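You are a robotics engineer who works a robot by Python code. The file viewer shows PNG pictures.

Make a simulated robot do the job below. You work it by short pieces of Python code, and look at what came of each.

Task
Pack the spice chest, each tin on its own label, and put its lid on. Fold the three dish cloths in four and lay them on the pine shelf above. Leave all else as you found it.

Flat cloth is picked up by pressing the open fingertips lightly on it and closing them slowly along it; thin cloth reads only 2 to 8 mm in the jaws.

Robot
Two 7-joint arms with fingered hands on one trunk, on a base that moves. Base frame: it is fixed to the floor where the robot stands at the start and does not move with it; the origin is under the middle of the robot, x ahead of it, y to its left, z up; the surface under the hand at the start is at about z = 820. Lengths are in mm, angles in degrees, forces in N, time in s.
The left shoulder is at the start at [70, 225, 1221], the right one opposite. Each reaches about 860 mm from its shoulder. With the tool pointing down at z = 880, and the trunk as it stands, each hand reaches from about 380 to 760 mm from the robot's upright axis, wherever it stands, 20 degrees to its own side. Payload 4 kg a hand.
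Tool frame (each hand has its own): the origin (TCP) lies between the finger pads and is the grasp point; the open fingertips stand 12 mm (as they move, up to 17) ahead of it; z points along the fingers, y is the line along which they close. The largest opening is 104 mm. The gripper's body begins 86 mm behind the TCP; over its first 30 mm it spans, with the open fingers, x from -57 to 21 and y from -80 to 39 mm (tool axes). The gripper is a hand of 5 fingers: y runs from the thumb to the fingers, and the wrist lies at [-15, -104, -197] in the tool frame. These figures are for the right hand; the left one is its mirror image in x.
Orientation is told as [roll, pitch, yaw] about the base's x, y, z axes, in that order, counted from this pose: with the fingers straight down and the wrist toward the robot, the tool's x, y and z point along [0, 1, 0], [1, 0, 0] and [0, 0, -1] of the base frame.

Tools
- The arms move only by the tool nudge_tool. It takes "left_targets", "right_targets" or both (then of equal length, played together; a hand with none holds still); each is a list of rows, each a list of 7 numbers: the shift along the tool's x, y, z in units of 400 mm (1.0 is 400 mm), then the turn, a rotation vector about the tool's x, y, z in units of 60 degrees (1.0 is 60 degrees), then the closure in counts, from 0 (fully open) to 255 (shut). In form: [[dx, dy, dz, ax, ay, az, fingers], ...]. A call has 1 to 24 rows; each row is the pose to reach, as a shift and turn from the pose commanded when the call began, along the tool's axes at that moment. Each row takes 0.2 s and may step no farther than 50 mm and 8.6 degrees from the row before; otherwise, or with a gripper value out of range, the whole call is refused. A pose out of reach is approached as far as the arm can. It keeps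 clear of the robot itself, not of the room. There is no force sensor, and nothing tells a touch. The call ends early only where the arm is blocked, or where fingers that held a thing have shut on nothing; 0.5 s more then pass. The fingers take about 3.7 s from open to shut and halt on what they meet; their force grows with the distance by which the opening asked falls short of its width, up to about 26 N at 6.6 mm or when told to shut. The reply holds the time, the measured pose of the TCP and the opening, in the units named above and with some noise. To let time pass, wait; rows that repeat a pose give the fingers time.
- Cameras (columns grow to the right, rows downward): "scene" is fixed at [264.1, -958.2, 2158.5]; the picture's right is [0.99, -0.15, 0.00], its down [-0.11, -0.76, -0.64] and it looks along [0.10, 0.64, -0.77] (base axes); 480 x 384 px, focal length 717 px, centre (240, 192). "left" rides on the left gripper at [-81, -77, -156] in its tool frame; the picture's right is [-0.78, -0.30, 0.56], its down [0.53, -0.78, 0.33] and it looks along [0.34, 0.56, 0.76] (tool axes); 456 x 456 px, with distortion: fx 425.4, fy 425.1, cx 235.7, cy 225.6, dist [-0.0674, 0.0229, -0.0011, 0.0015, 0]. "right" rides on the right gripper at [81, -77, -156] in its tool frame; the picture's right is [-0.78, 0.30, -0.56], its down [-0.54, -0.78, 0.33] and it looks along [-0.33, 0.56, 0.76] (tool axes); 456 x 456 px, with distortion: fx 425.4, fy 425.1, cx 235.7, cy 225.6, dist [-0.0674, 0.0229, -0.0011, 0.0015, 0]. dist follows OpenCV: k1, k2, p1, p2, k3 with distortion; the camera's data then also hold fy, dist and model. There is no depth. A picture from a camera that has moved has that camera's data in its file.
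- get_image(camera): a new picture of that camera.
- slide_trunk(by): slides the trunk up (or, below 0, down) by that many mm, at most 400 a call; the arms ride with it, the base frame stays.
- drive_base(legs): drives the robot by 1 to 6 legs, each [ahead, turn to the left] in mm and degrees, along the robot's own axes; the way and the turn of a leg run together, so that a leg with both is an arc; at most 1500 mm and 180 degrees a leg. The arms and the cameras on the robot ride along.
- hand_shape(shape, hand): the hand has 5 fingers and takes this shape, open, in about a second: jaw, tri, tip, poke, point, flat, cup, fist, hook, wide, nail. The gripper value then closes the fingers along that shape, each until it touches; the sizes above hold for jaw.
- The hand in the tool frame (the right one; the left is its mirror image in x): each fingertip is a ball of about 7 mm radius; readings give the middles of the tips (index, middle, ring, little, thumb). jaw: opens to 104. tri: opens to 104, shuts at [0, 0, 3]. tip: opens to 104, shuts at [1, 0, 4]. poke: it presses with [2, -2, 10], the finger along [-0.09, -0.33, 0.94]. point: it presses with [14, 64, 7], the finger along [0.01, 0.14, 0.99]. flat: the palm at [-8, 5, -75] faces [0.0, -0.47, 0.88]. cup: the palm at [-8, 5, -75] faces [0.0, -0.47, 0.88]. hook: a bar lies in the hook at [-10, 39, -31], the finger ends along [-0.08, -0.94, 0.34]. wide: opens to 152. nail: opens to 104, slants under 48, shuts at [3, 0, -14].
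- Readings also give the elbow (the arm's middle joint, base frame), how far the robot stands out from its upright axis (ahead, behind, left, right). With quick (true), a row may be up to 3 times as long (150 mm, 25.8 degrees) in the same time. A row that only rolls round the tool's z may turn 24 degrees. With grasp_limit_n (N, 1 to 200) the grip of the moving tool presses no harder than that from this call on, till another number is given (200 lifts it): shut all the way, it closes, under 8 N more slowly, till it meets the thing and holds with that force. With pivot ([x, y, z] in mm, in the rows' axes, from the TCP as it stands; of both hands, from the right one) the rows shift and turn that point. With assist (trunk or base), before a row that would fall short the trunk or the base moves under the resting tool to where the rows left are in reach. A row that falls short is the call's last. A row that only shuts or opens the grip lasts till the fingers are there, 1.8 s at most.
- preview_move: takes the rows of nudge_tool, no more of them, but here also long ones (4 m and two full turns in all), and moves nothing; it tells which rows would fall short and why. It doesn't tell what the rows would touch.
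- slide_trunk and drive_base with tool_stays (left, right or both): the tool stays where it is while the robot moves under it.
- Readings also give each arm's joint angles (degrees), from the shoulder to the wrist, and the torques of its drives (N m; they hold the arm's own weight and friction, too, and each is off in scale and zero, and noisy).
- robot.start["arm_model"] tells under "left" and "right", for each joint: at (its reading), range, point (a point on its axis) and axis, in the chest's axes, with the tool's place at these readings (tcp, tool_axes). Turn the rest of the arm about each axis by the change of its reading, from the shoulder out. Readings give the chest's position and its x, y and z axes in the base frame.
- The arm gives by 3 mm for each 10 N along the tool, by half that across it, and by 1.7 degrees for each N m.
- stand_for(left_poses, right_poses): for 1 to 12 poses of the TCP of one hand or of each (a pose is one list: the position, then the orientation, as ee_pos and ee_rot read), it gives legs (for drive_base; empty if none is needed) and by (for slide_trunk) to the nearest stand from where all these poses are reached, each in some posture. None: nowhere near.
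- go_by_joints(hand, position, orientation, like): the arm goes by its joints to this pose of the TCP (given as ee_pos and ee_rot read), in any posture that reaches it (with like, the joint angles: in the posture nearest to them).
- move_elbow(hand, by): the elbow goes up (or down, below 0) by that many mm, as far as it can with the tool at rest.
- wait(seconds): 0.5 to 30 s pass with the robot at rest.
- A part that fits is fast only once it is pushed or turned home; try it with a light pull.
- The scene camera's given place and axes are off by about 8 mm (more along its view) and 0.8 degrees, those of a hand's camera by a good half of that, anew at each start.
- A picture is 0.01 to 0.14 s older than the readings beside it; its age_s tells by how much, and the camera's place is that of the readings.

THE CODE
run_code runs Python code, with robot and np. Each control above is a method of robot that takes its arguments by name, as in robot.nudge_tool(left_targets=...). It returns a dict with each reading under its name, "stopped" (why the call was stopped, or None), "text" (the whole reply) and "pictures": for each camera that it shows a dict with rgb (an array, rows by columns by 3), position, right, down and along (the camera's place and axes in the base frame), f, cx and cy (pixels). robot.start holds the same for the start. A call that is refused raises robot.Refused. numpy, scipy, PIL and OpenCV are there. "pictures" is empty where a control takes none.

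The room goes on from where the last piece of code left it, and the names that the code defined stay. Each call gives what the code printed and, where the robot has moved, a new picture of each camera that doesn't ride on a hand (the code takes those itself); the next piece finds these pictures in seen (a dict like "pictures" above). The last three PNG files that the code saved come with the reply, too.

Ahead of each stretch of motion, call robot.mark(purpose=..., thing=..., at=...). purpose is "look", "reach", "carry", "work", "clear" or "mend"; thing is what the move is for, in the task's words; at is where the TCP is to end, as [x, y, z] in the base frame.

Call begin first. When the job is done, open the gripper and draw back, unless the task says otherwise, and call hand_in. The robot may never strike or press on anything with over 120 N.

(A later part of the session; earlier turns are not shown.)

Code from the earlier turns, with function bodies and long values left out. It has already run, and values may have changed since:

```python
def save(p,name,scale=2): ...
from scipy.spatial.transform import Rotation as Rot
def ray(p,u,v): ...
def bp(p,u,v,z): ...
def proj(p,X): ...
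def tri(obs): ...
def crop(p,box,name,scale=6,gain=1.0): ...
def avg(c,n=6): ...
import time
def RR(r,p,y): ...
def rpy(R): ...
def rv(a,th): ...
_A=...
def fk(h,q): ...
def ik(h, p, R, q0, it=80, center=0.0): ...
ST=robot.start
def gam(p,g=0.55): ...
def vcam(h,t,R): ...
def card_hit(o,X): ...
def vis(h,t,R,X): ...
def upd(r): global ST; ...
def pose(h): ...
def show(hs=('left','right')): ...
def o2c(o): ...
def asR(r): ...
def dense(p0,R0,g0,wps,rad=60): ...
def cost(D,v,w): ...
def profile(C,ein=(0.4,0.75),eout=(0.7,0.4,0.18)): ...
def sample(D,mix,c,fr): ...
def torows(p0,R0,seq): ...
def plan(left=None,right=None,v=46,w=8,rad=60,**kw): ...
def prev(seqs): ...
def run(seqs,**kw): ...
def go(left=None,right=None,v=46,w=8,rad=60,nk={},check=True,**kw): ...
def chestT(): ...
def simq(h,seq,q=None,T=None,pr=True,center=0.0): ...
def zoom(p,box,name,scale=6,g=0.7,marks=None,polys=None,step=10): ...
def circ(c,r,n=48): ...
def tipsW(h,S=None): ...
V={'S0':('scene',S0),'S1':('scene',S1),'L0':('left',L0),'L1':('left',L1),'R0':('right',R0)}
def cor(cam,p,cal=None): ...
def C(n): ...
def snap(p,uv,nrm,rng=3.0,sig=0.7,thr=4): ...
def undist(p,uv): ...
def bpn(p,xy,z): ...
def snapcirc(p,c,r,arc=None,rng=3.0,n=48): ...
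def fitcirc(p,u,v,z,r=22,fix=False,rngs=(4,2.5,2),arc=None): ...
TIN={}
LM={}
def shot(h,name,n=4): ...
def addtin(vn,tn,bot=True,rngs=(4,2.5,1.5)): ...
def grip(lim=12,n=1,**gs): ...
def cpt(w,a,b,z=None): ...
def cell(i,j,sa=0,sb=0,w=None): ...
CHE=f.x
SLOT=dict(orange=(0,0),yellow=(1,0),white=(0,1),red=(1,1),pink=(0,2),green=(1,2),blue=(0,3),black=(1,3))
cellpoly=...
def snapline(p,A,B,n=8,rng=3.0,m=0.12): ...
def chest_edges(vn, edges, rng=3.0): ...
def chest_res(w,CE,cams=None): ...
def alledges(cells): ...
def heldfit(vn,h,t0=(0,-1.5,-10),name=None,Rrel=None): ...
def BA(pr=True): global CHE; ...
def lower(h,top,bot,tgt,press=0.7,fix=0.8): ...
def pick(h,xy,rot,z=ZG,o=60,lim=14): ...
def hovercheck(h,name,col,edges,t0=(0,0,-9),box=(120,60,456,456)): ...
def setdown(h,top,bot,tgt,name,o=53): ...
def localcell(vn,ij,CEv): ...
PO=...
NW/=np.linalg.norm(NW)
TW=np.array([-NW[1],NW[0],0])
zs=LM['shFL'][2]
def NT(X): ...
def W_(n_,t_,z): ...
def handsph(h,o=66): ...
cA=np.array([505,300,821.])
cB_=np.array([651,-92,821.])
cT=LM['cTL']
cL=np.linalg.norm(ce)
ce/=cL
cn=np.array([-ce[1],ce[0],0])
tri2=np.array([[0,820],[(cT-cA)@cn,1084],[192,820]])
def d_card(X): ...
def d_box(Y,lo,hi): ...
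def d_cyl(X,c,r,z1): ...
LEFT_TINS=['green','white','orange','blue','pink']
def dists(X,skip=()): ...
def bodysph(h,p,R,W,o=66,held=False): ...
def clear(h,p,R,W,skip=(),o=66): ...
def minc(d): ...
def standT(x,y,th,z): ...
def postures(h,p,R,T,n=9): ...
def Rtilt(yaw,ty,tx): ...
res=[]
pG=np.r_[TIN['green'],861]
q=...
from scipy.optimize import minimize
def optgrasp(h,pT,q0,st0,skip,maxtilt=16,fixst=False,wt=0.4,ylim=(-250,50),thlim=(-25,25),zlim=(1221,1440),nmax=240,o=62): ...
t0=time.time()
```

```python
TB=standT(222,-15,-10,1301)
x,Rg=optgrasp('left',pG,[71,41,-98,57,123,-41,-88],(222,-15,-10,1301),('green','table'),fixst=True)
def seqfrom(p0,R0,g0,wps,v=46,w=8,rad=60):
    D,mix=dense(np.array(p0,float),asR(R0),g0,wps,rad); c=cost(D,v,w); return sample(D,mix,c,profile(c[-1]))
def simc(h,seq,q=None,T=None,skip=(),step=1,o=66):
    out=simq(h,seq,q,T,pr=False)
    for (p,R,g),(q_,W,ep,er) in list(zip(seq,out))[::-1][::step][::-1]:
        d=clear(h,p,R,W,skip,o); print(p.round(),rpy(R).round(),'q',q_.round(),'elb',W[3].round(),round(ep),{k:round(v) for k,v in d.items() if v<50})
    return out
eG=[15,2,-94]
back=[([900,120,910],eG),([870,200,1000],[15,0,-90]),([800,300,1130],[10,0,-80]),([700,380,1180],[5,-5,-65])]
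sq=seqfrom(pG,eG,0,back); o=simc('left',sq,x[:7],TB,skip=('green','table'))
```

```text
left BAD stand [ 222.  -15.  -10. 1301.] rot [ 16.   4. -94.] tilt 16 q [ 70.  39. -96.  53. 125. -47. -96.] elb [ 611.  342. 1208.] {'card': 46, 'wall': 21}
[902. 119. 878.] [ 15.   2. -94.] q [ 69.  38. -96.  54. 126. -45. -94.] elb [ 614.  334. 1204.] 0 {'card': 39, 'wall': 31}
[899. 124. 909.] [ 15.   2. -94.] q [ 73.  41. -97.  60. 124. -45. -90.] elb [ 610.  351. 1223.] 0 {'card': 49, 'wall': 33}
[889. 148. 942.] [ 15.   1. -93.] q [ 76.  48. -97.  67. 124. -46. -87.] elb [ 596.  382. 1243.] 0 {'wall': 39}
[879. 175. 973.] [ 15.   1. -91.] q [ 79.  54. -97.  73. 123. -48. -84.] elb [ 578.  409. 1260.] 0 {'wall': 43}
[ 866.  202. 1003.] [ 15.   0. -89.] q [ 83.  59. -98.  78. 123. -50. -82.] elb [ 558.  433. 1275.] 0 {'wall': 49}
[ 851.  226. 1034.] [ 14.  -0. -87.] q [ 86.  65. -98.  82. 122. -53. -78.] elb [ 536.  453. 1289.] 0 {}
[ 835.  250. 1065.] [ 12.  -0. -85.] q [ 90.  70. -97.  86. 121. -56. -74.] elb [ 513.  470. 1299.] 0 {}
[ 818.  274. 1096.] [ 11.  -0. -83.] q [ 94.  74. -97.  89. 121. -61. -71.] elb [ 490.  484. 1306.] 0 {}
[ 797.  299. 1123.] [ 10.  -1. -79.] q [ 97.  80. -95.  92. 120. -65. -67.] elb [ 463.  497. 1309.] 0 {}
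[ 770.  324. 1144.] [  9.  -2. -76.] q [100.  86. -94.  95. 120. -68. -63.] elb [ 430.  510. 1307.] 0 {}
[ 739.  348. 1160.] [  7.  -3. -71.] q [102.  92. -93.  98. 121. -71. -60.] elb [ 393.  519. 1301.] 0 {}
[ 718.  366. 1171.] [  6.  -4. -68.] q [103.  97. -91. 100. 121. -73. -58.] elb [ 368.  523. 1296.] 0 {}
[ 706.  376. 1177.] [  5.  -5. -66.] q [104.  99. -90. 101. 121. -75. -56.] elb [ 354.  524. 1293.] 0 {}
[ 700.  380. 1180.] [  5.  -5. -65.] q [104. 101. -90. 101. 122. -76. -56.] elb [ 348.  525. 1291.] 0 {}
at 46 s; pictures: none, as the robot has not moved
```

```python
qS=o[-1][0]; T0=chestT(); tS,RS,_,_=fk('left',qS); pS=T0[0]+tS; print(pS,rpy(RS))
p0,R0_=pose('left')
sq=seqfrom(p0,R0_,0,[(p0+[0,0,60],None,None,20),([430,0,990],[0,0,-30])]); o1=simq('left',sq,pr=False); q0=o1[-1][0]; print(q0.round())
for s_ in np.linspace(0,1,11):
    tt,R,pts,_=fk('left',q0+(qS-q0)*s_); print('  ',(tt+T0[0]).round(),rpy(R).round(),(pts[3]+T0[0]).round(),minc(clear('left',tt+T0[0],R,pts+T0[0])))
print('rows'); sq=seqfrom(p0,R0_,0,[(p0+[0,0,60],None,None,20),([420,250,1080],[3,-3,-45]),(pS,RS)]); o1=simc('left',sq,step=2)
print('right'); sq=seqfrom(*pose('right'),0,[([509,-190,975],[0,0,45])]); o2=simc('right',sq,step=2)
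sq=seqfrom([690,-290,975],[0,0,35],0,[([*TIN['white'],915],[0,0,35]),([*TIN['white'],861],[0,0,35])]); o3=simc('right',sq,o2[-1][0],TB,skip=('white','table'))
```

```text
[ 402.34707572  471.70289129 1180.39999997] [  5.00000003  -5.         -54.99999997]
[ 25.  14. -46. 123.  16. -94.  26.]
   [430.  -0. 990.] [ -0.  -0. -30.] [ 221.  291. 1015.] ('chest', 95)
   [444.  41. 981.] [  8.   5. -41.] [ 251.  338. 1049.] ('chest', 81)
   [459.  94. 979.] [ 13.  13. -49.] [ 270.  383. 1090.] ('chest', 76)
   [472. 154. 986.] [ 16.  20. -54.] [ 276.  424. 1136.] ('chest', 87)
   [ 480.  217. 1004.] [ 15.  25. -57.] [ 269.  461. 1182.] ('card', 105)
   [ 481.  279. 1029.] [ 13.  28. -59.] [ 248.  493. 1225.] ('card', 99)
   [ 473.  334. 1059.] [ 10.  28. -61.] [ 217.  518. 1262.] ('card', 104)
   [ 460.  381. 1090.] [  7.  25. -61.] [ 176.  538. 1288.] ('card', 128)
   [ 442.  418. 1122.] [  5.  18. -59.] [ 128.  550. 1303.] ('card', 164)
   [ 422.  448. 1152.] [  4.   8. -57.] [  79.  555. 1304.] ('card', 204)
   [ 402.  472. 1180.] [  5.  -5. -55.] [  30.  553. 1292.] ('card', 244)
rows
[ 465. -120.  921.] [  0.  -1. -30.] q [ 28.  -1. -56.  97.   4. -80.  30.] elb [ 235.  202. 1016.] 0 {'chest': 26}
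[456. -41. 962.] [  1.  -2. -33.] q [ 27.  10. -50. 113.  13. -86.  24.] elb [ 231.  268. 1016.] 0 {}
[445.  43. 996.] [  1.  -2. -37.] q [ 26.  23. -41. 125.  26. -88.  19.] elb [ 218.  341. 1030.] 0 {}
[ 435.  127. 1030.] [  2.  -2. -40.] q [ 23.  37. -29. 132.  42. -86.  12.] elb [ 192.  415. 1060.] 0 {}
[ 425.  211. 1064.] [  3.  -3. -43.] q [ 17.  52. -12. 134.  62. -80.   2.] elb [ 148.  482. 1109.] 0 {}
[ 416.  294. 1100.] [  3.  -3. -47.] q [  2.  64.  10. 129.  82. -76. -13.] elb [  96.  523. 1161.] 0 {}
[ 410.  377. 1138.] [  4.  -4. -51.] q [ -6.  65.  30. 119.  96. -84. -31.] elb [  73.  529. 1172.] 0 {}
[ 404.  448. 1170.] [  5.  -5. -54.] q [ -6.  67.  38. 106. 102. -93. -43.] elb [  74.  534. 1185.] 0 {}
[ 402.  472. 1180.] [  5.  -5. -55.] q [ -5.  69.  39. 101. 104. -95. -48.] elb [  77.  537. 1193.] 0 {}
right
[ 557. -331. 1205.] [ -0. -23.  29.] q [ 54.  80. -42. 110.  91. -45.  -3.] elb [ 137. -547. 1271.] 0 {}
[ 543. -290. 1138.] [ -1. -16.  34.] q [ 52.  75. -46. 113.  83. -46.  -0.] elb [ 156. -540. 1251.] 0 {}
[ 527. -243. 1062.] [-1. -8. 39.] q [ 49.  67. -52. 114.  74. -50.   2.] elb [ 185. -524. 1218.] 0 {}
[ 514. -204.  997.] [-0. -2. 44.] q [ 48.  59. -58. 111.  67. -53.   3.] elb [ 213. -500. 1186.] 0 {}
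[ 509. -190.  975.] [ 0.  0. 45.] q [ 47.  56. -60. 110.  65. -54.   3.] elb [ 222. -490. 1175.] 0 {}
[ 699. -277.  969.] [ 0.  0. 35.] q [ 48.  53. -60. 109.  63. -55.   4.] elb [ 367. -528. 1166.] 0 {'shelf': 48}
[ 715. -253.  959.] [ 0.  0. 35.] q [ 48.  48. -62. 105.  60. -55.   6.] elb [ 388. -511. 1153.] 0 {'shelf': 38}
[ 736. -221.  945.] [ 0.  0. 35.] q [ 49.  41. -63. 101.  56. -56.   8.] elb [ 415. -485. 1138.] 0 {'shelf': 34}
[ 758. -190.  931.] [ 0.  0. 35.] q [ 50.  35. -65.  95.  53. -56.   9.] elb [ 439. -457. 1126.] 0 {'shelf': 22, 'rag': 48}
[ 778. -160.  912.] [ 0.  0. 35.] q [ 50.  28. -66.  88.  50. -54.   9.] elb [ 459. -427. 1116.] 0 {'shelf': 19, 'rag': 29}
[ 782. -154.  885.] [ 0.  0. 35.] q [ 49.  26. -67.  84.  49. -51.   7.] elb [ 460. -416. 1106.] 0 {'shelf': 36, 'rag': 5, 'blue': 40}
[ 782. -154.  868.] [ 0.  0. 35.] q [ 48.  25. -68.  81.  49. -49.   6.] elb [ 458. -412. 1101.] 0 {'rag': 0, 'blue': 34}
[ 782. -154.  861.] [ 0.  0. 35.] q [ 47.  25. -68.  80.  49. -48.   6.] elb [ 457. -410. 1098.] 0 {'rag': -1, 'blue': 33}
at 46 s; pictures: none, as the robot has not moved
```

```python
robot.mark(purpose='clear',thing='black tin (mustard)',at=[450,-70,985])
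go(left=[(p0+[0,0,60],None,None,20),([450,-70,985],[0,0,-30],o2c(66))])
robot.mark(purpose='reach',thing='green tin (cardamom)',at=pS.round().tolist())
upd(robot.go_by_joints(hand='left',position=pS.tolist(),orientation=rpy(RS).tolist(),like=qS.tolist()))
robot.mark(purpose='reach',thing='white tin (sesame)',at=[509,-190,955])
upd(robot.hand_shape(shape='tri',hand='right'))
go(right=[([509,-190,955],[0,0,38],o2c(66))]); show(); print(ST['stands out'])
R3=shot('right','R3'); q=C('R3'); zoom(R3,(0,0,456,456),'a.png',2,step=50,polys=[proj(q,circ([*TIN[k],873.7],22)) for k in ['white','blue']])
```

```text
left [403.1, 471.9, 1179.9] [5.2, -4.8, -54.9] open 64.7 q [100, 100, -86, 101, 122, -75, -56] elb [30.0, 553.0, 1294.0]
right [508.8, -189.0, 955.0] [0.1, -0.2, 37.9] open 65.2 q [44, 56, -60, 111, 56, -53, 14] elb [218.0, -487.0, 1163.0]
base [0.0, 0.8, 0.0] chest [0.4, 0.2, 1299.7] t 55.2
[580.0, 270.0, 620.0, 560.0]
at 55 s; pictures: scene, a.png
```

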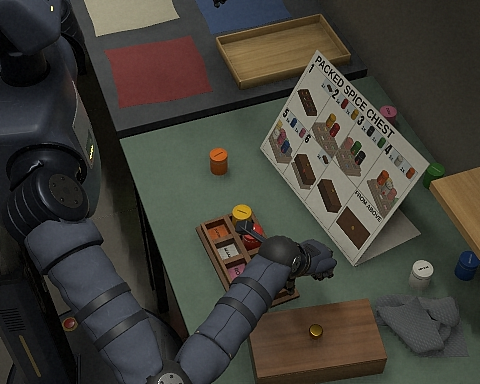

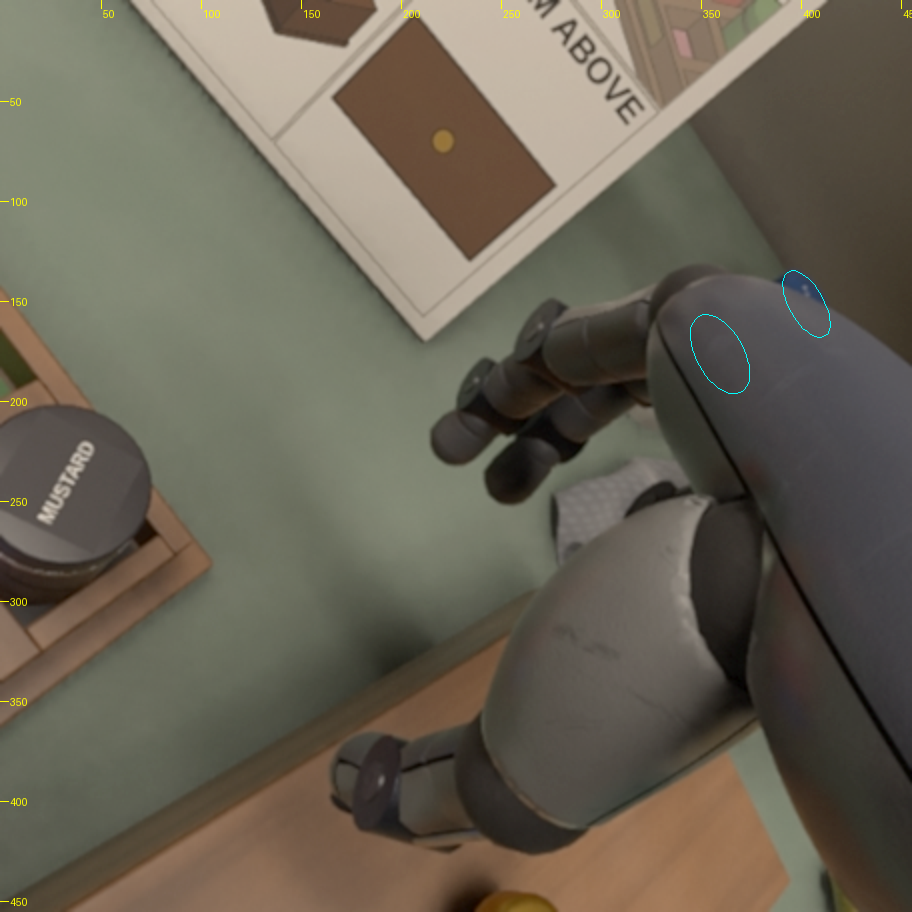

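```python
L13=shot('left','L13')
robot.mark(purpose='reach',thing='green tin (cardamom) and white tin (sesame)',at=[700,380,1180])
r=upd(robot.drive_base(legs=[[222,-10]])); show()
L14=shot('left','L14'); R4=shot('right','R4')
for nm,f_ in [('L14','a.png'),('R4','b.png')]:
    q=C(nm); zoom(V[nm][1],(0,0,456,456),f_,2,step=50,polys=[proj(q,circ([*TIN[k],873.7],22)) for k in (['white','blue'] if nm[0]=='R' else ['green','pink','white','blue'])])
zoom(L13,(0,0,456,456),'c.png',2,step=50)
```

```text
left [699.2, 375.4, 1180.4] [5.2, -4.8, -64.9] open 64.7 q [100, 100, -86, 101, 122, -75, -56] elb [346.0, 520.0, 1294.0]
right [688.3, -294.3, 955.2] [0.1, -0.3, 27.9] open 65.2 q [44, 56, -60, 111, 56, -53, 14] elb [350.0, -537.0, 1163.0]
base [222.8, -20.5, -10.0] chest [220.7, -19.0, 1299.8] t 57.5
at 57 s; pictures: scene, a.png, b.png, c.png
```

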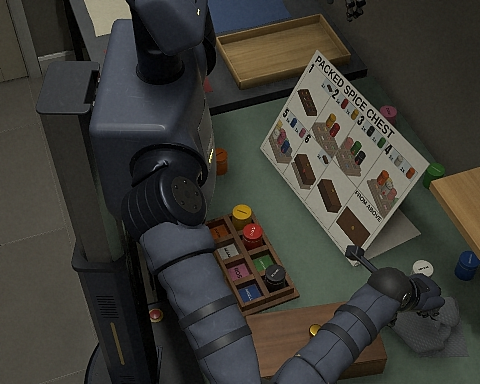

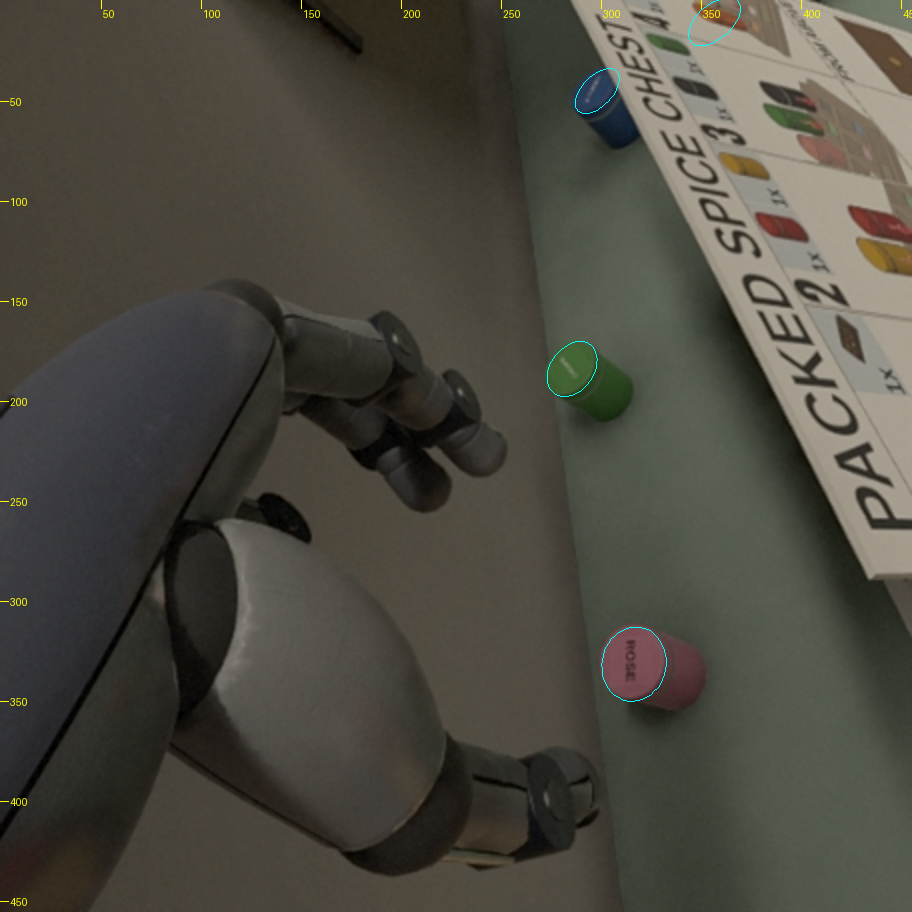

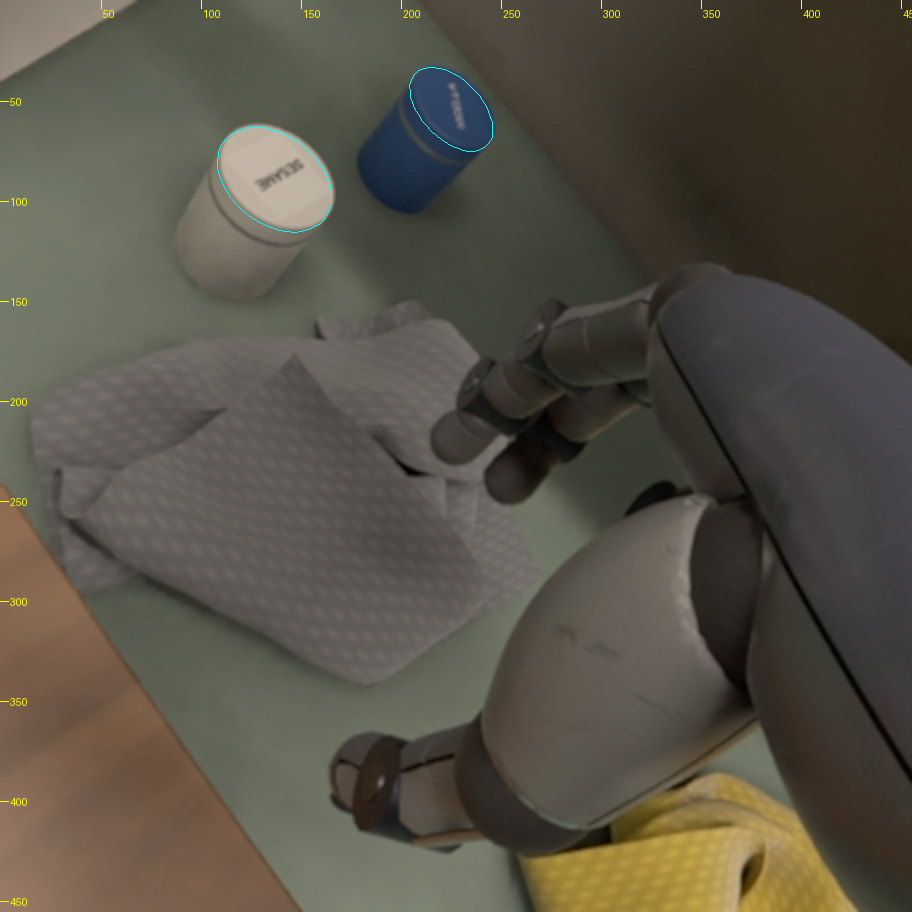

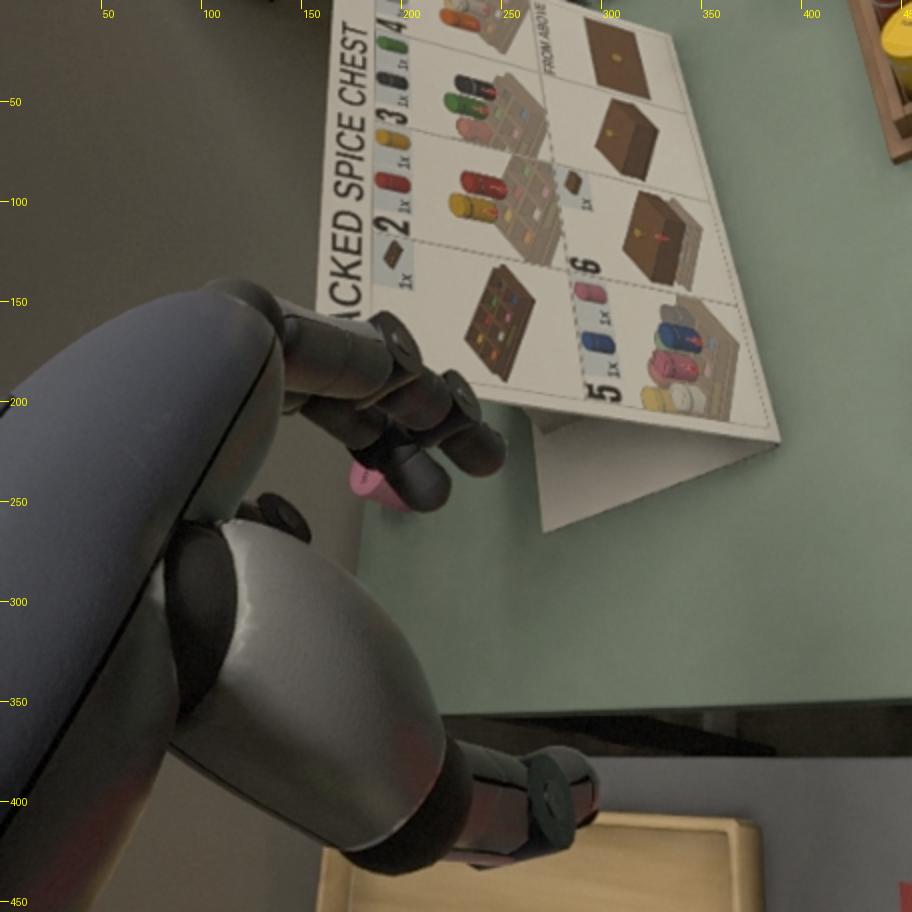

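```python
addtin('L14','green'); addtin('L14','pink'); addtin('R4','white'); addtin('R4','blue'); addtin('L14','blue',bot=False)
BA()
gx,gy=TIN['green']
Lw=[([800,300,1130],[10,0,-80]),([868,200,1005],[15,0,-90]),([gx-2,gy+2,905],eG)]
Rw=[([760,-190,915],[0,0,25]),([*TIN['white'],898],[0,0,25])]
s=plan(left=Lw,right=Rw); t=prev(s); print(t); o=simc('left',s['left'],skip=('green','table'),step=2); o=simc('right',s['right'],skip=('white','table'),step=3)
if 'every row' in t:
    robot.mark(purpose='reach',thing='green tin (cardamom) and white tin (sesame)',at=[gx,gy,861])
    run(s); show()
    def nowclear(h,skip=()):
        c,A=chestT(); _,_,pts,_=fk(h,ST[h+'_joint angles']); return {k:round(v) for k,v in clear(h,*pose(h),pts@A.T+c,skip).items() if v<70}
    print(nowclear('left',('green','table')),nowclear('right',('white','table')))
    shot('left','L15'); shot('right','R5')
    cG=addtin('L15','green'); cW=addtin('R5','white')
    for nm,f_,k in [('L15','a.png','green'),('R5','b.png','white')]:
        q=C(nm); zoom(V[nm][1],(0,0,456,456),f_,2,step=50,polys=[proj(q,circ([*TIN[k],873.7],22))])
```

```text
L14 green [905.1 116.9 873.7] 46 0.15 d [ 2.1 -1.1]
L14 pink [848.7 331.3 873.7] 48 0.09 d [ 1.2 -1.7]
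R4 white [ 783.7 -153.2  873.7] 48 0.28 d [1.8 0.8]
R4 blue [ 891.9 -145.   873.7] 46 0.16 d [2.3 0.5]
L14 blue [ 893.5 -148.6  873.7] 38 0.25 d [ 3.9 -3.1]
scene [-1.66 -1.12  1.06  0.23  0.07  0.24] +- [3.24 2.88 2.51 0.1  0.11 0.07]
left [-2.44  0.28  1.84 -0.27 -0.31  0.17] +- [0.72 0.85 0.99 0.1  0.1  0.09]
right [ 4.86  4.35  0.45 -0.01  0.46 -0.14] +- [1.28 1.06 1.23 0.17 0.17 0.19]
{'zt': 820.7, 'h': 53.1, 'r': 21.8, 'rb': 22.1, 'fl': 9.5} [1.2 0.4 0.  0.2]
chest [413.2 -43.2  14.4  59.9  47.5 851.5] [0.6 0.7 0.1 0.2 0.2 1.1]
{'black': [294.7, 349.7], 'blue': [889.9, -145.7], 'green': [902.8, 118.1], 'orange': [391.4, 247.3], 'pink': [847.2, 332.3], 'red': [619.7, 410.3], 'white': [782.0, -154.1], 'yellow': [361.0, 149.4]}
bad [('S0', 1.5)]
every row is in reach
[ 712.  366. 1174.] [  6.  -4. -67.] q [ 99.  98. -87. 100. 121. -74. -57.] elb [ 360.  520. 1297.] 0 {}
[ 766.  325. 1146.] [  9.  -2. -75.] q [ 97.  86. -90.  95. 120. -69. -63.] elb [ 425.  507. 1305.] 0 {}
[ 816.  276. 1100.] [ 11.  -0. -82.] q [ 92.  75. -93.  88. 120. -63. -70.] elb [ 486.  481. 1302.] 0 {}
[ 849.  228. 1040.] [ 14.  -0. -87.] q [ 85.  66. -95.  83. 121. -54. -78.] elb [ 531.  452. 1286.] 0 {}
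[877. 178. 978.] [ 15.   1. -91.] q [ 79.  55. -96.  74. 122. -49. -84.] elb [ 573.  410. 1258.] 0 {'wall': 45}
[895. 135. 923.] [ 15.   2. -93.] q [ 74.  44. -96.  63. 123. -46. -89.] elb [ 602.  363. 1229.] 0 {'wall': 35}
[901. 120. 905.] [ 15.   2. -94.] q [ 72.  41. -95.  59. 124. -46. -91.] elb [ 610.  343. 1217.] 0 {'card': 49, 'wall': 32}
[ 692. -289.  953.] [ 0. -0. 28.] q [ 44.  55. -60. 110.  55. -53.  14.] elb [ 354. -534. 1160.] 0 {}
[ 717. -252.  939.] [ 0. -0. 27.] q [ 45.  46. -62. 106.  49. -56.  18.] elb [ 387. -506. 1138.] 0 {'lid': 45}
[ 745. -212.  923.] [ 0. -0. 26.] q [ 47.  37. -64.  99.  44. -57.  21.] elb [ 420. -471. 1119.] 0 {'shelf': 43, 'rag': 40}
[ 771. -171.  906.] [ 0.  0. 25.] q [ 48.  29. -65.  91.  40. -57.  23.] elb [ 448. -432. 1105.] 0 {'shelf': 36, 'rag': 23}
[ 782. -154.  898.] [ 0.  0. 25.] q [ 48.  25. -66.  88.  39. -56.  23.] elb [ 459. -415. 1101.] 0 {'shelf': 31, 'rag': 19, 'blue': 43}
left [900.6, 119.9, 904.5] [15.2, 1.8, -93.7] open 64.7 q [71, 41, -94, 59, 122, -46, -90] elb [609.0, 345.0, 1214.0]
right [782.7, -154.0, 897.9] [0.1, -0.1, 25.1] open 65.2 q [48, 25, -65, 88, 39, -56, 22] elb [458.0, -414.0, 1099.0]
base [222.7, -20.5, -10.0] chest [221.2, -19.0, 1299.6] t 60.6
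{'card': 48, 'wall': 33} {'shelf': 31, 'rag': 19, 'blue': 42}
L15 green [902.9 117.9 873.8] 46 0.29 d [ 0.2 -0.2]
R5 white [ 783.5 -154.2  873.8] 48 0.27 d [ 1.5 -0.1]
at 61 s; pictures: scene, a.png, b.png
```

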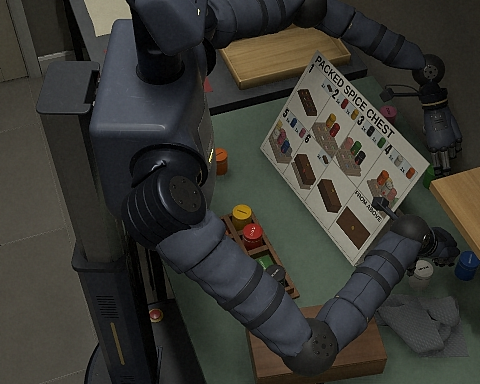

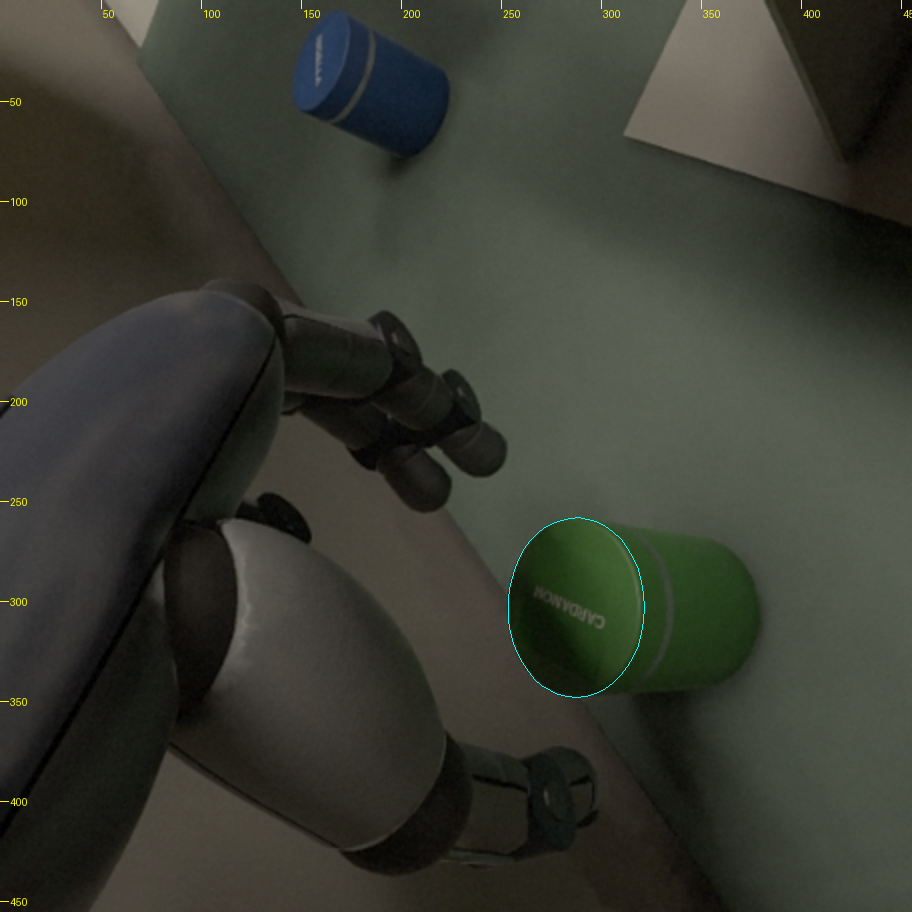

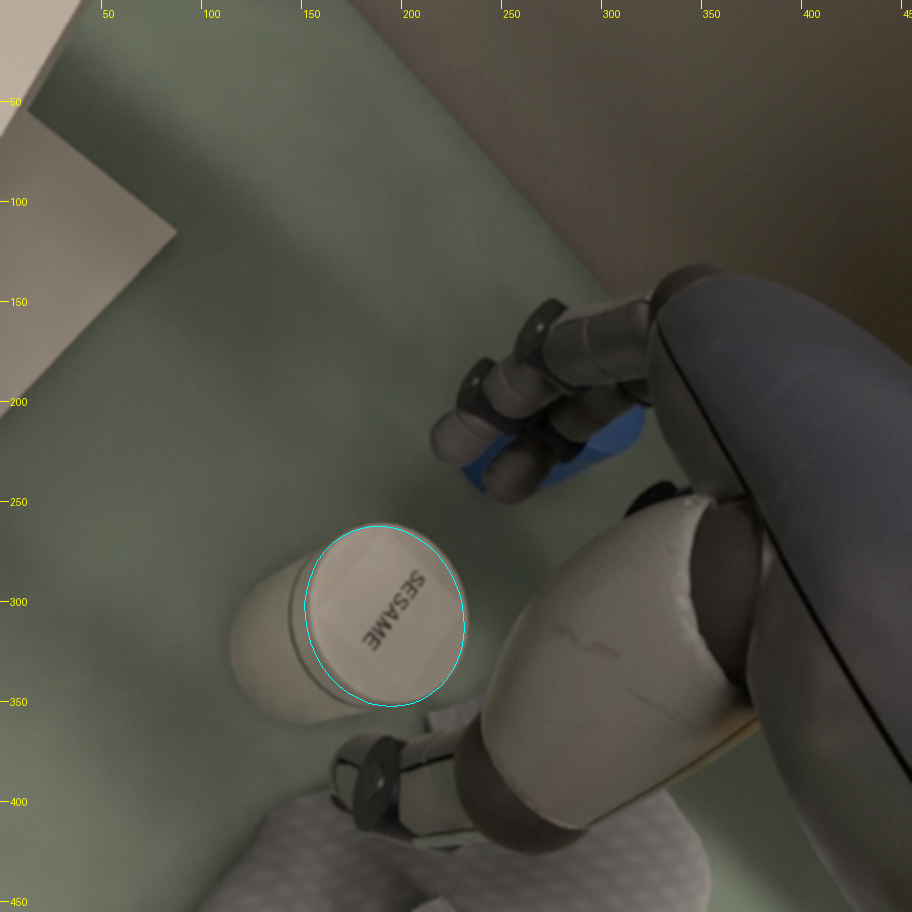

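```python
BA(False)
pg_=np.r_[cG[:2],860.5]-RR(*eG)@[0,0,4]*[1,1,0]
go(left=[(pg_,eG,o2c(60))],right=[([782.8,-154.2,861],[0,0,25],o2c(60))],v=25)
grip(14,left=255,right=255); show(); print(ST['left_fingertips'],ST['right_fingertips']); print(nowclear('left',('green','table')))
shot('left','L16',2); shot('right','R6',2)
for nm,f_,k in [('L16','a.png','green'),('R6','b.png','white')]:
    q=C(nm); zoom(V[nm][1],(0,0,456,456),f_,2,step=50,polys=[proj(q,circ([*TIN[k],873.7],22))])
```

```text
left [902.7, 118.5, 860.6] [14.7, 2.3, -94.2] open 37.8 q [66, 36, -91, 50, 123, -47, -96] elb [611.0, 322.0, 1187.0]
right [782.3, -154.5, 860.7] [0.1, -0.1, 25.1] open 35.3 q [45, 24, -66, 83, 37, -52, 21] elb [452.0, -406.0, 1086.0]
base [222.7, -20.5, -10.0] chest [221.4, -19.1, 1299.6] t 63.9
[[-8.1, 24.6, 3.9], [8.8, 24.4, 2.8], [24.1, -7.6, -61.5], [36.0, -8.0, -67.6], [0.2, -29.0, 2.6]] [[8.6, 23.3, 4.2], [-9.2, 24.0, 4.4], [-25.0, -6.9, -61.7], [-35.8, -8.0, -67.9], [0.3, -27.5, 2.5]]
{'card': 23, 'wall': 29}
at 64 s; pictures: scene, a.png, b.png
```

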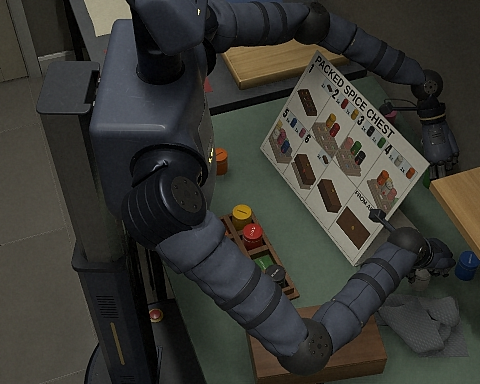

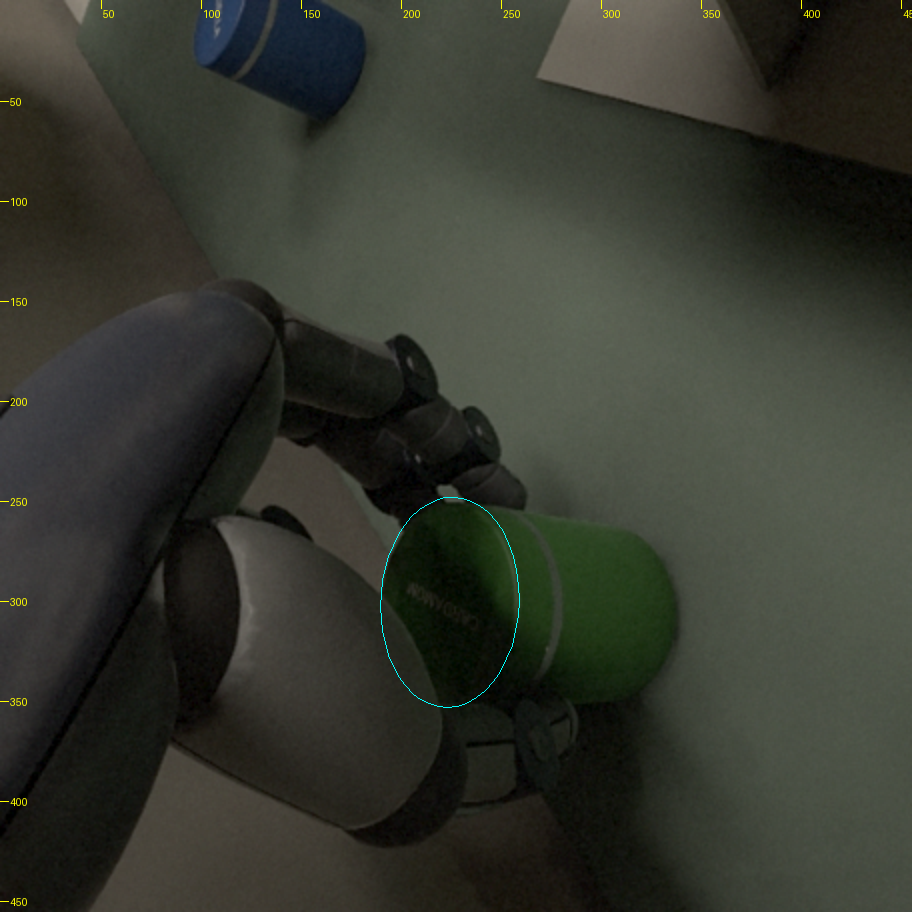

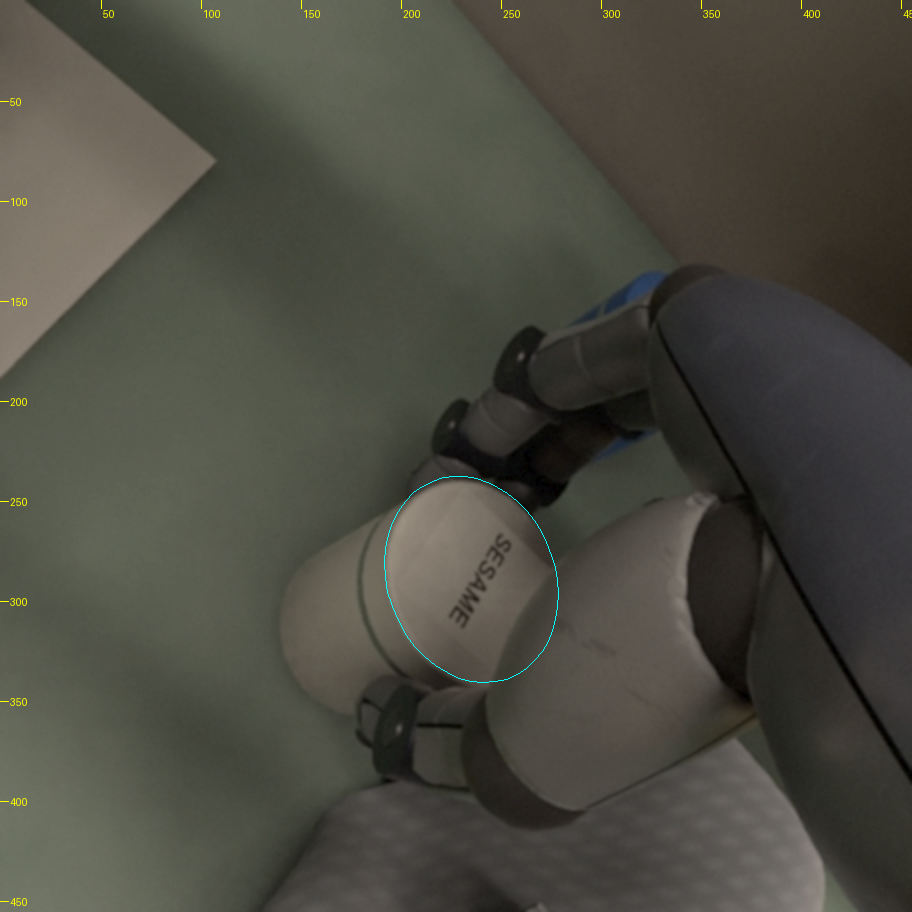

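```python
RG=pose('left')[1]
def yawed(R,d): return Rot.from_euler('z',d,degrees=True).as_matrix()@R
Lw=[([899,122,915],None),([866,205,1010],yawed(RG,4)),([798,312,1140],yawed(RG,14)),([700,395,1180],yawed(RG,28))]
Rw=[([781,-155,900],None,None,20),([735,-172,930],[0,0,27]),([690,-265,965],[0,0,35])]
s=plan(left=Lw,right=Rw); t=prev(s); print(t); o=simc('left',s['left'],skip=('green','table'),step=2); o=simc('right',s['right'],skip=('white','table'),step=2)
if 'every row' in t:
    robot.mark(purpose='carry',thing='green tin (cardamom) and white tin (sesame)',at=[450,-65,872])
    r=run(s); show()
    if not r['stopped'] and ST['left_opening']>28 and ST['right_opening']>28:
        upd(robot.drive_base(legs=[[-222,10]])); show()
    shot('left','L17',2); shot('right','R7',2)
    zoom(V['L17'][1],(0,0,456,456),'a.png',2,step=50); zoom(V['R7'][1],(0,0,456,456),'b.png',2,step=50)
```

```text
every row is in reach
[898. 124. 910.] [ 15.   2. -94.] q [ 72.  42. -93.  60. 121. -47. -89.] elb [ 607.  349. 1217.] 0 {'card': 50, 'wall': 32}
[878. 175. 976.] [ 15.   2. -92.] q [ 78.  54. -94.  74. 119. -50. -82.] elb [ 576.  406. 1256.] 0 {'wall': 45}
[ 851.  229. 1039.] [ 15.   2. -88.] q [ 85.  66. -94.  84. 117. -55. -76.] elb [ 532.  451. 1285.] 0 {}
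[ 818.  280. 1101.] [ 15.   2. -83.] q [ 92.  76. -92.  91. 116. -61. -70.] elb [ 482.  484. 1302.] 0 {}
[ 771.  334. 1149.] [ 15.   2. -76.] q [ 98.  88. -89.  98. 114. -68. -64.] elb [ 420.  508. 1304.] 0 {}
[ 718.  379. 1173.] [ 15.   2. -69.] q [101.  99. -86. 105. 112. -73. -59.] elb [ 356.  520. 1295.] 0 {}
[ 700.  395. 1180.] [ 15.   2. -66.] q [101. 103. -85. 106. 112. -75. -57.] elb [ 335.  521. 1291.] 0 {}
[ 782. -155.  881.] [ 0. -0. 25.] q [ 46.  25. -65.  86.  38. -54.  21.] elb [ 454. -411. 1092.] 0 {'shelf': 45, 'rag': 6, 'blue': 36}
[ 766. -161.  910.] [ 0. -0. 26.] q [ 47.  28. -64.  93.  39. -59.  23.] elb [ 448. -428. 1101.] 0 {'shelf': 36, 'rag': 28}
[ 739. -174.  928.] [ 0. -0. 27.] q [ 46.  33. -63. 101.  41. -61.  23.] elb [ 431. -453. 1108.] 0 {'shelf': 39, 'rag': 45}
[ 721. -201.  941.] [ 0.  0. 29.] q [ 46.  39. -62. 106.  46. -60.  20.] elb [ 412. -479. 1121.] 0 {'shelf': 43, 'lid': 49}
[ 707. -231.  952.] [ 0.  0. 32.] q [ 46.  45. -61. 109.  52. -58.  14.] elb [ 392. -503. 1137.] 0 {'shelf': 46}
[ 694. -256.  962.] [ 0.  0. 34.] q [ 46.  50. -60. 110.  58. -56.   9.] elb [ 374. -522. 1152.] 0 {}
[ 690. -265.  965.] [ 0.  0. 35.] q [ 46.  52. -60. 111.  60. -56.   7.] elb [ 367. -527. 1157.] 0 {}
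left [699.0, 396.1, 1179.6] [14.6, 2.4, -66.3] open 36.1 q [101, 103, -84, 106, 112, -75, -58] elb [334.0, 521.0, 1292.0]
right [690.0, -264.1, 966.0] [-0.2, 0.3, 34.8] open 35.0 q [47, 52, -61, 111, 59, -56, 8] elb [370.0, -528.0, 1160.0]
base [222.7, -20.5, -10.0] chest [221.3, -19.1, 1299.6] t 67.2
left [402.7, 492.4, 1178.9] [14.8, 2.2, -56.4] open 36.1 q [101, 103, -84, 106, 112, -74, -58] elb [20.0, 552.0, 1292.0]
right [507.7, -159.4, 965.8] [-0.1, 0.3, 44.8] open 35.0 q [47, 52, -61, 111, 59, -56, 8] elb [238.0, -475.0, 1160.0]
base [6.1, 2.7, 0.1] chest [3.8, 0.6, 1299.6] t 69.5
at 69 s; pictures: scene, a.png, b.png
```

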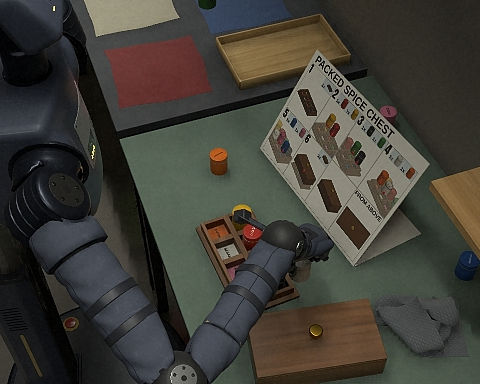

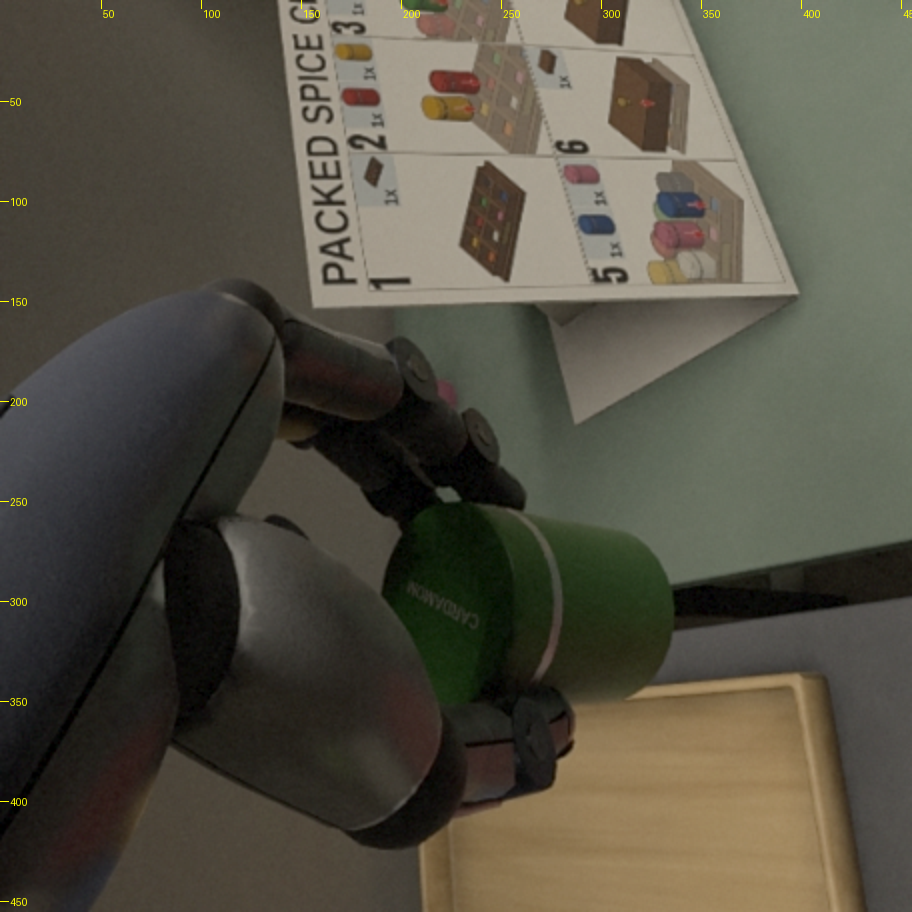

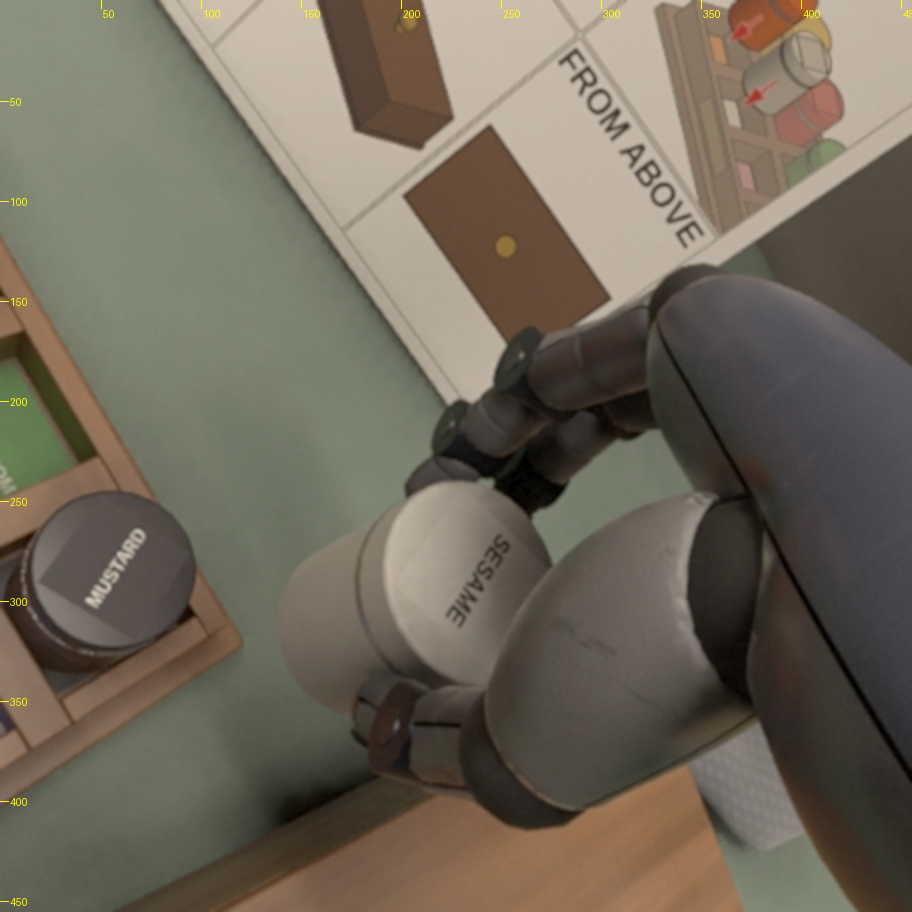

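```python
t0G=RG.T@np.array([0,0,13.0]); print(t0G)
top,bot,pl,e=heldfit('L17','left',t0=tuple(t0G))
tp,Rt=pose('left'); tg=cell(*SLOT['green'])
Rp=yawed(Rt,-30.6-rpy(Rt)[2]); off=Rp@Rt.T@(tp-bot); ph=np.r_[tg[:2],862]+off; print(ph,rpy(Rp))
Lw=[([425,230,1070],yawed(Rp,-12)),(ph+[-4,15,55],Rp,None,35),(ph,Rp)]
Rw=[([505,-310,985],[0,0,40])]
s=plan(left=Lw,right=Rw); t=prev(s); print(t); o=simc('left',s['left'],skip=('table',),step=2)
if 'every row' in t:
    robot.mark(purpose='carry',thing='green tin (cardamom)',at=(ph-[0,0,33]).round().tolist())
    run(s); show()
    def hovercheck(h,name,col,edges,t0=(0,0,-12),box=(120,120,456,456),rng=5.5):
        p=shot(h,name); top,bot,pl,e=heldfit(name,h,t0=t0)
        CEv=chest_edges(name,edges,rng=rng); lc=localcell(name,SLOT[col],CEv)
        print('cell model',cell(*SLOT[col]).round(1),'local',lc.round(1),'foot off',(bot-lc)[:2].round(1))
        if h=='right': box=(456-box[2],box[1],456-box[0],box[3])
        zoom(p,box,'a.png',3,g=0.55,polys=pl+[cellpoly(C(name),*SLOT[col])],marks=np.vstack([x[5] for x in CEv]),step=50)
        return top,bot,lc,CEv
    top,bot,lc,CEv=hovercheck('left','L18','green',alledges([(0,2),(0,3)])+[(1,2,0,-1),(0,1,0,1),(0,1,1,-1)],t0=tuple(t0G))
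```

```text
[  3.29619571  -0.5217133  -12.56435072]
top [ 404.7  493.3 1191.9] bot [ 403.6  494.5 1138.8] tilt [1.3 1.2] tool top [  5.4  -0.1 -12.1] bot [-8.4  0.3 39.3] n [35, 31] med 0.21
[449.60059221 -67.13320069 902.07912261] [ 14.8   2.2 -30.6]
every row is in reach
[ 404.  476. 1172.] [ 15.   2. -56.] q [100. 103. -85. 110. 111. -72. -54.] elb [  20.  552. 1292.] 0 {}
[ 410.  404. 1142.] [ 15.   2. -52.] q [ 97. 101. -88. 123. 101. -62. -37.] elb [  30.  553. 1295.] 0 {}
[ 417.  322. 1108.] [ 15.   2. -47.] q [ 93.  93. -91. 134.  81. -55.  -9.] elb [  77.  556. 1299.] 0 {}
[ 424.  240. 1074.] [ 15.   2. -43.] q [ 89.  77. -95. 139.  59. -58.  22.] elb [ 165.  543. 1296.] 0 {}
[ 430.  158. 1041.] [ 15.   2. -40.] q [ 84.  57. -98. 138.  43. -68.  45.] elb [ 267.  493. 1276.] 0 {}
[ 436.   75. 1008.] [ 15.   2. -36.] q [ 79.  38. -99. 130.  36. -78.  59.] elb [ 341.  412. 1243.] 0 {}
[442.  -7. 975.] [ 15.   2. -32.] q [ 74.  20. -99. 118.  32. -84.  66.] elb [ 378.  321. 1210.] 0 {}
[448. -60. 927.] [ 15.   2. -31.] q [  69.   10. -102.  105.   28.  -83.   69.] elb [ 379.  262. 1179.] 0 {'chest': 29}
[450. -67. 902.] [ 15.   2. -31.] q [  67.    8. -103.  102.   26.  -80.   70.] elb [ 375.  254. 1166.] 0 {'chest': 4}
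left [449.3, -67.3, 902.1] [14.7, 2.1, -30.6] open 36.1 q [66, 9, -102, 102, 25, -80, 69] elb [372.0, 256.0, 1161.0]
right [504.2, -310.1, 985.2] [0.0, 0.0, 40.2] open 34.7 q [43, 72, -55, 107, 81, -47, -12] elb [161.0, -533.0, 1221.0]
base [6.1, 2.7, 0.1] chest [3.3, 0.3, 1299.3] t 73.4
top [449.7 -66.4 916.1] bot [449.3 -65.1 863. ] tilt [1.5 0.4] tool top [  4.4  -0.6 -13.3] bot [-8.1  0.3 38.4] n [35, 27] med 0.22
cell model [449.5 -64.9 851.6] local [447.  -64.9 851.6] foot off [ 2.3 -0.2]
at 73 s; pictures: scene, a.png
```

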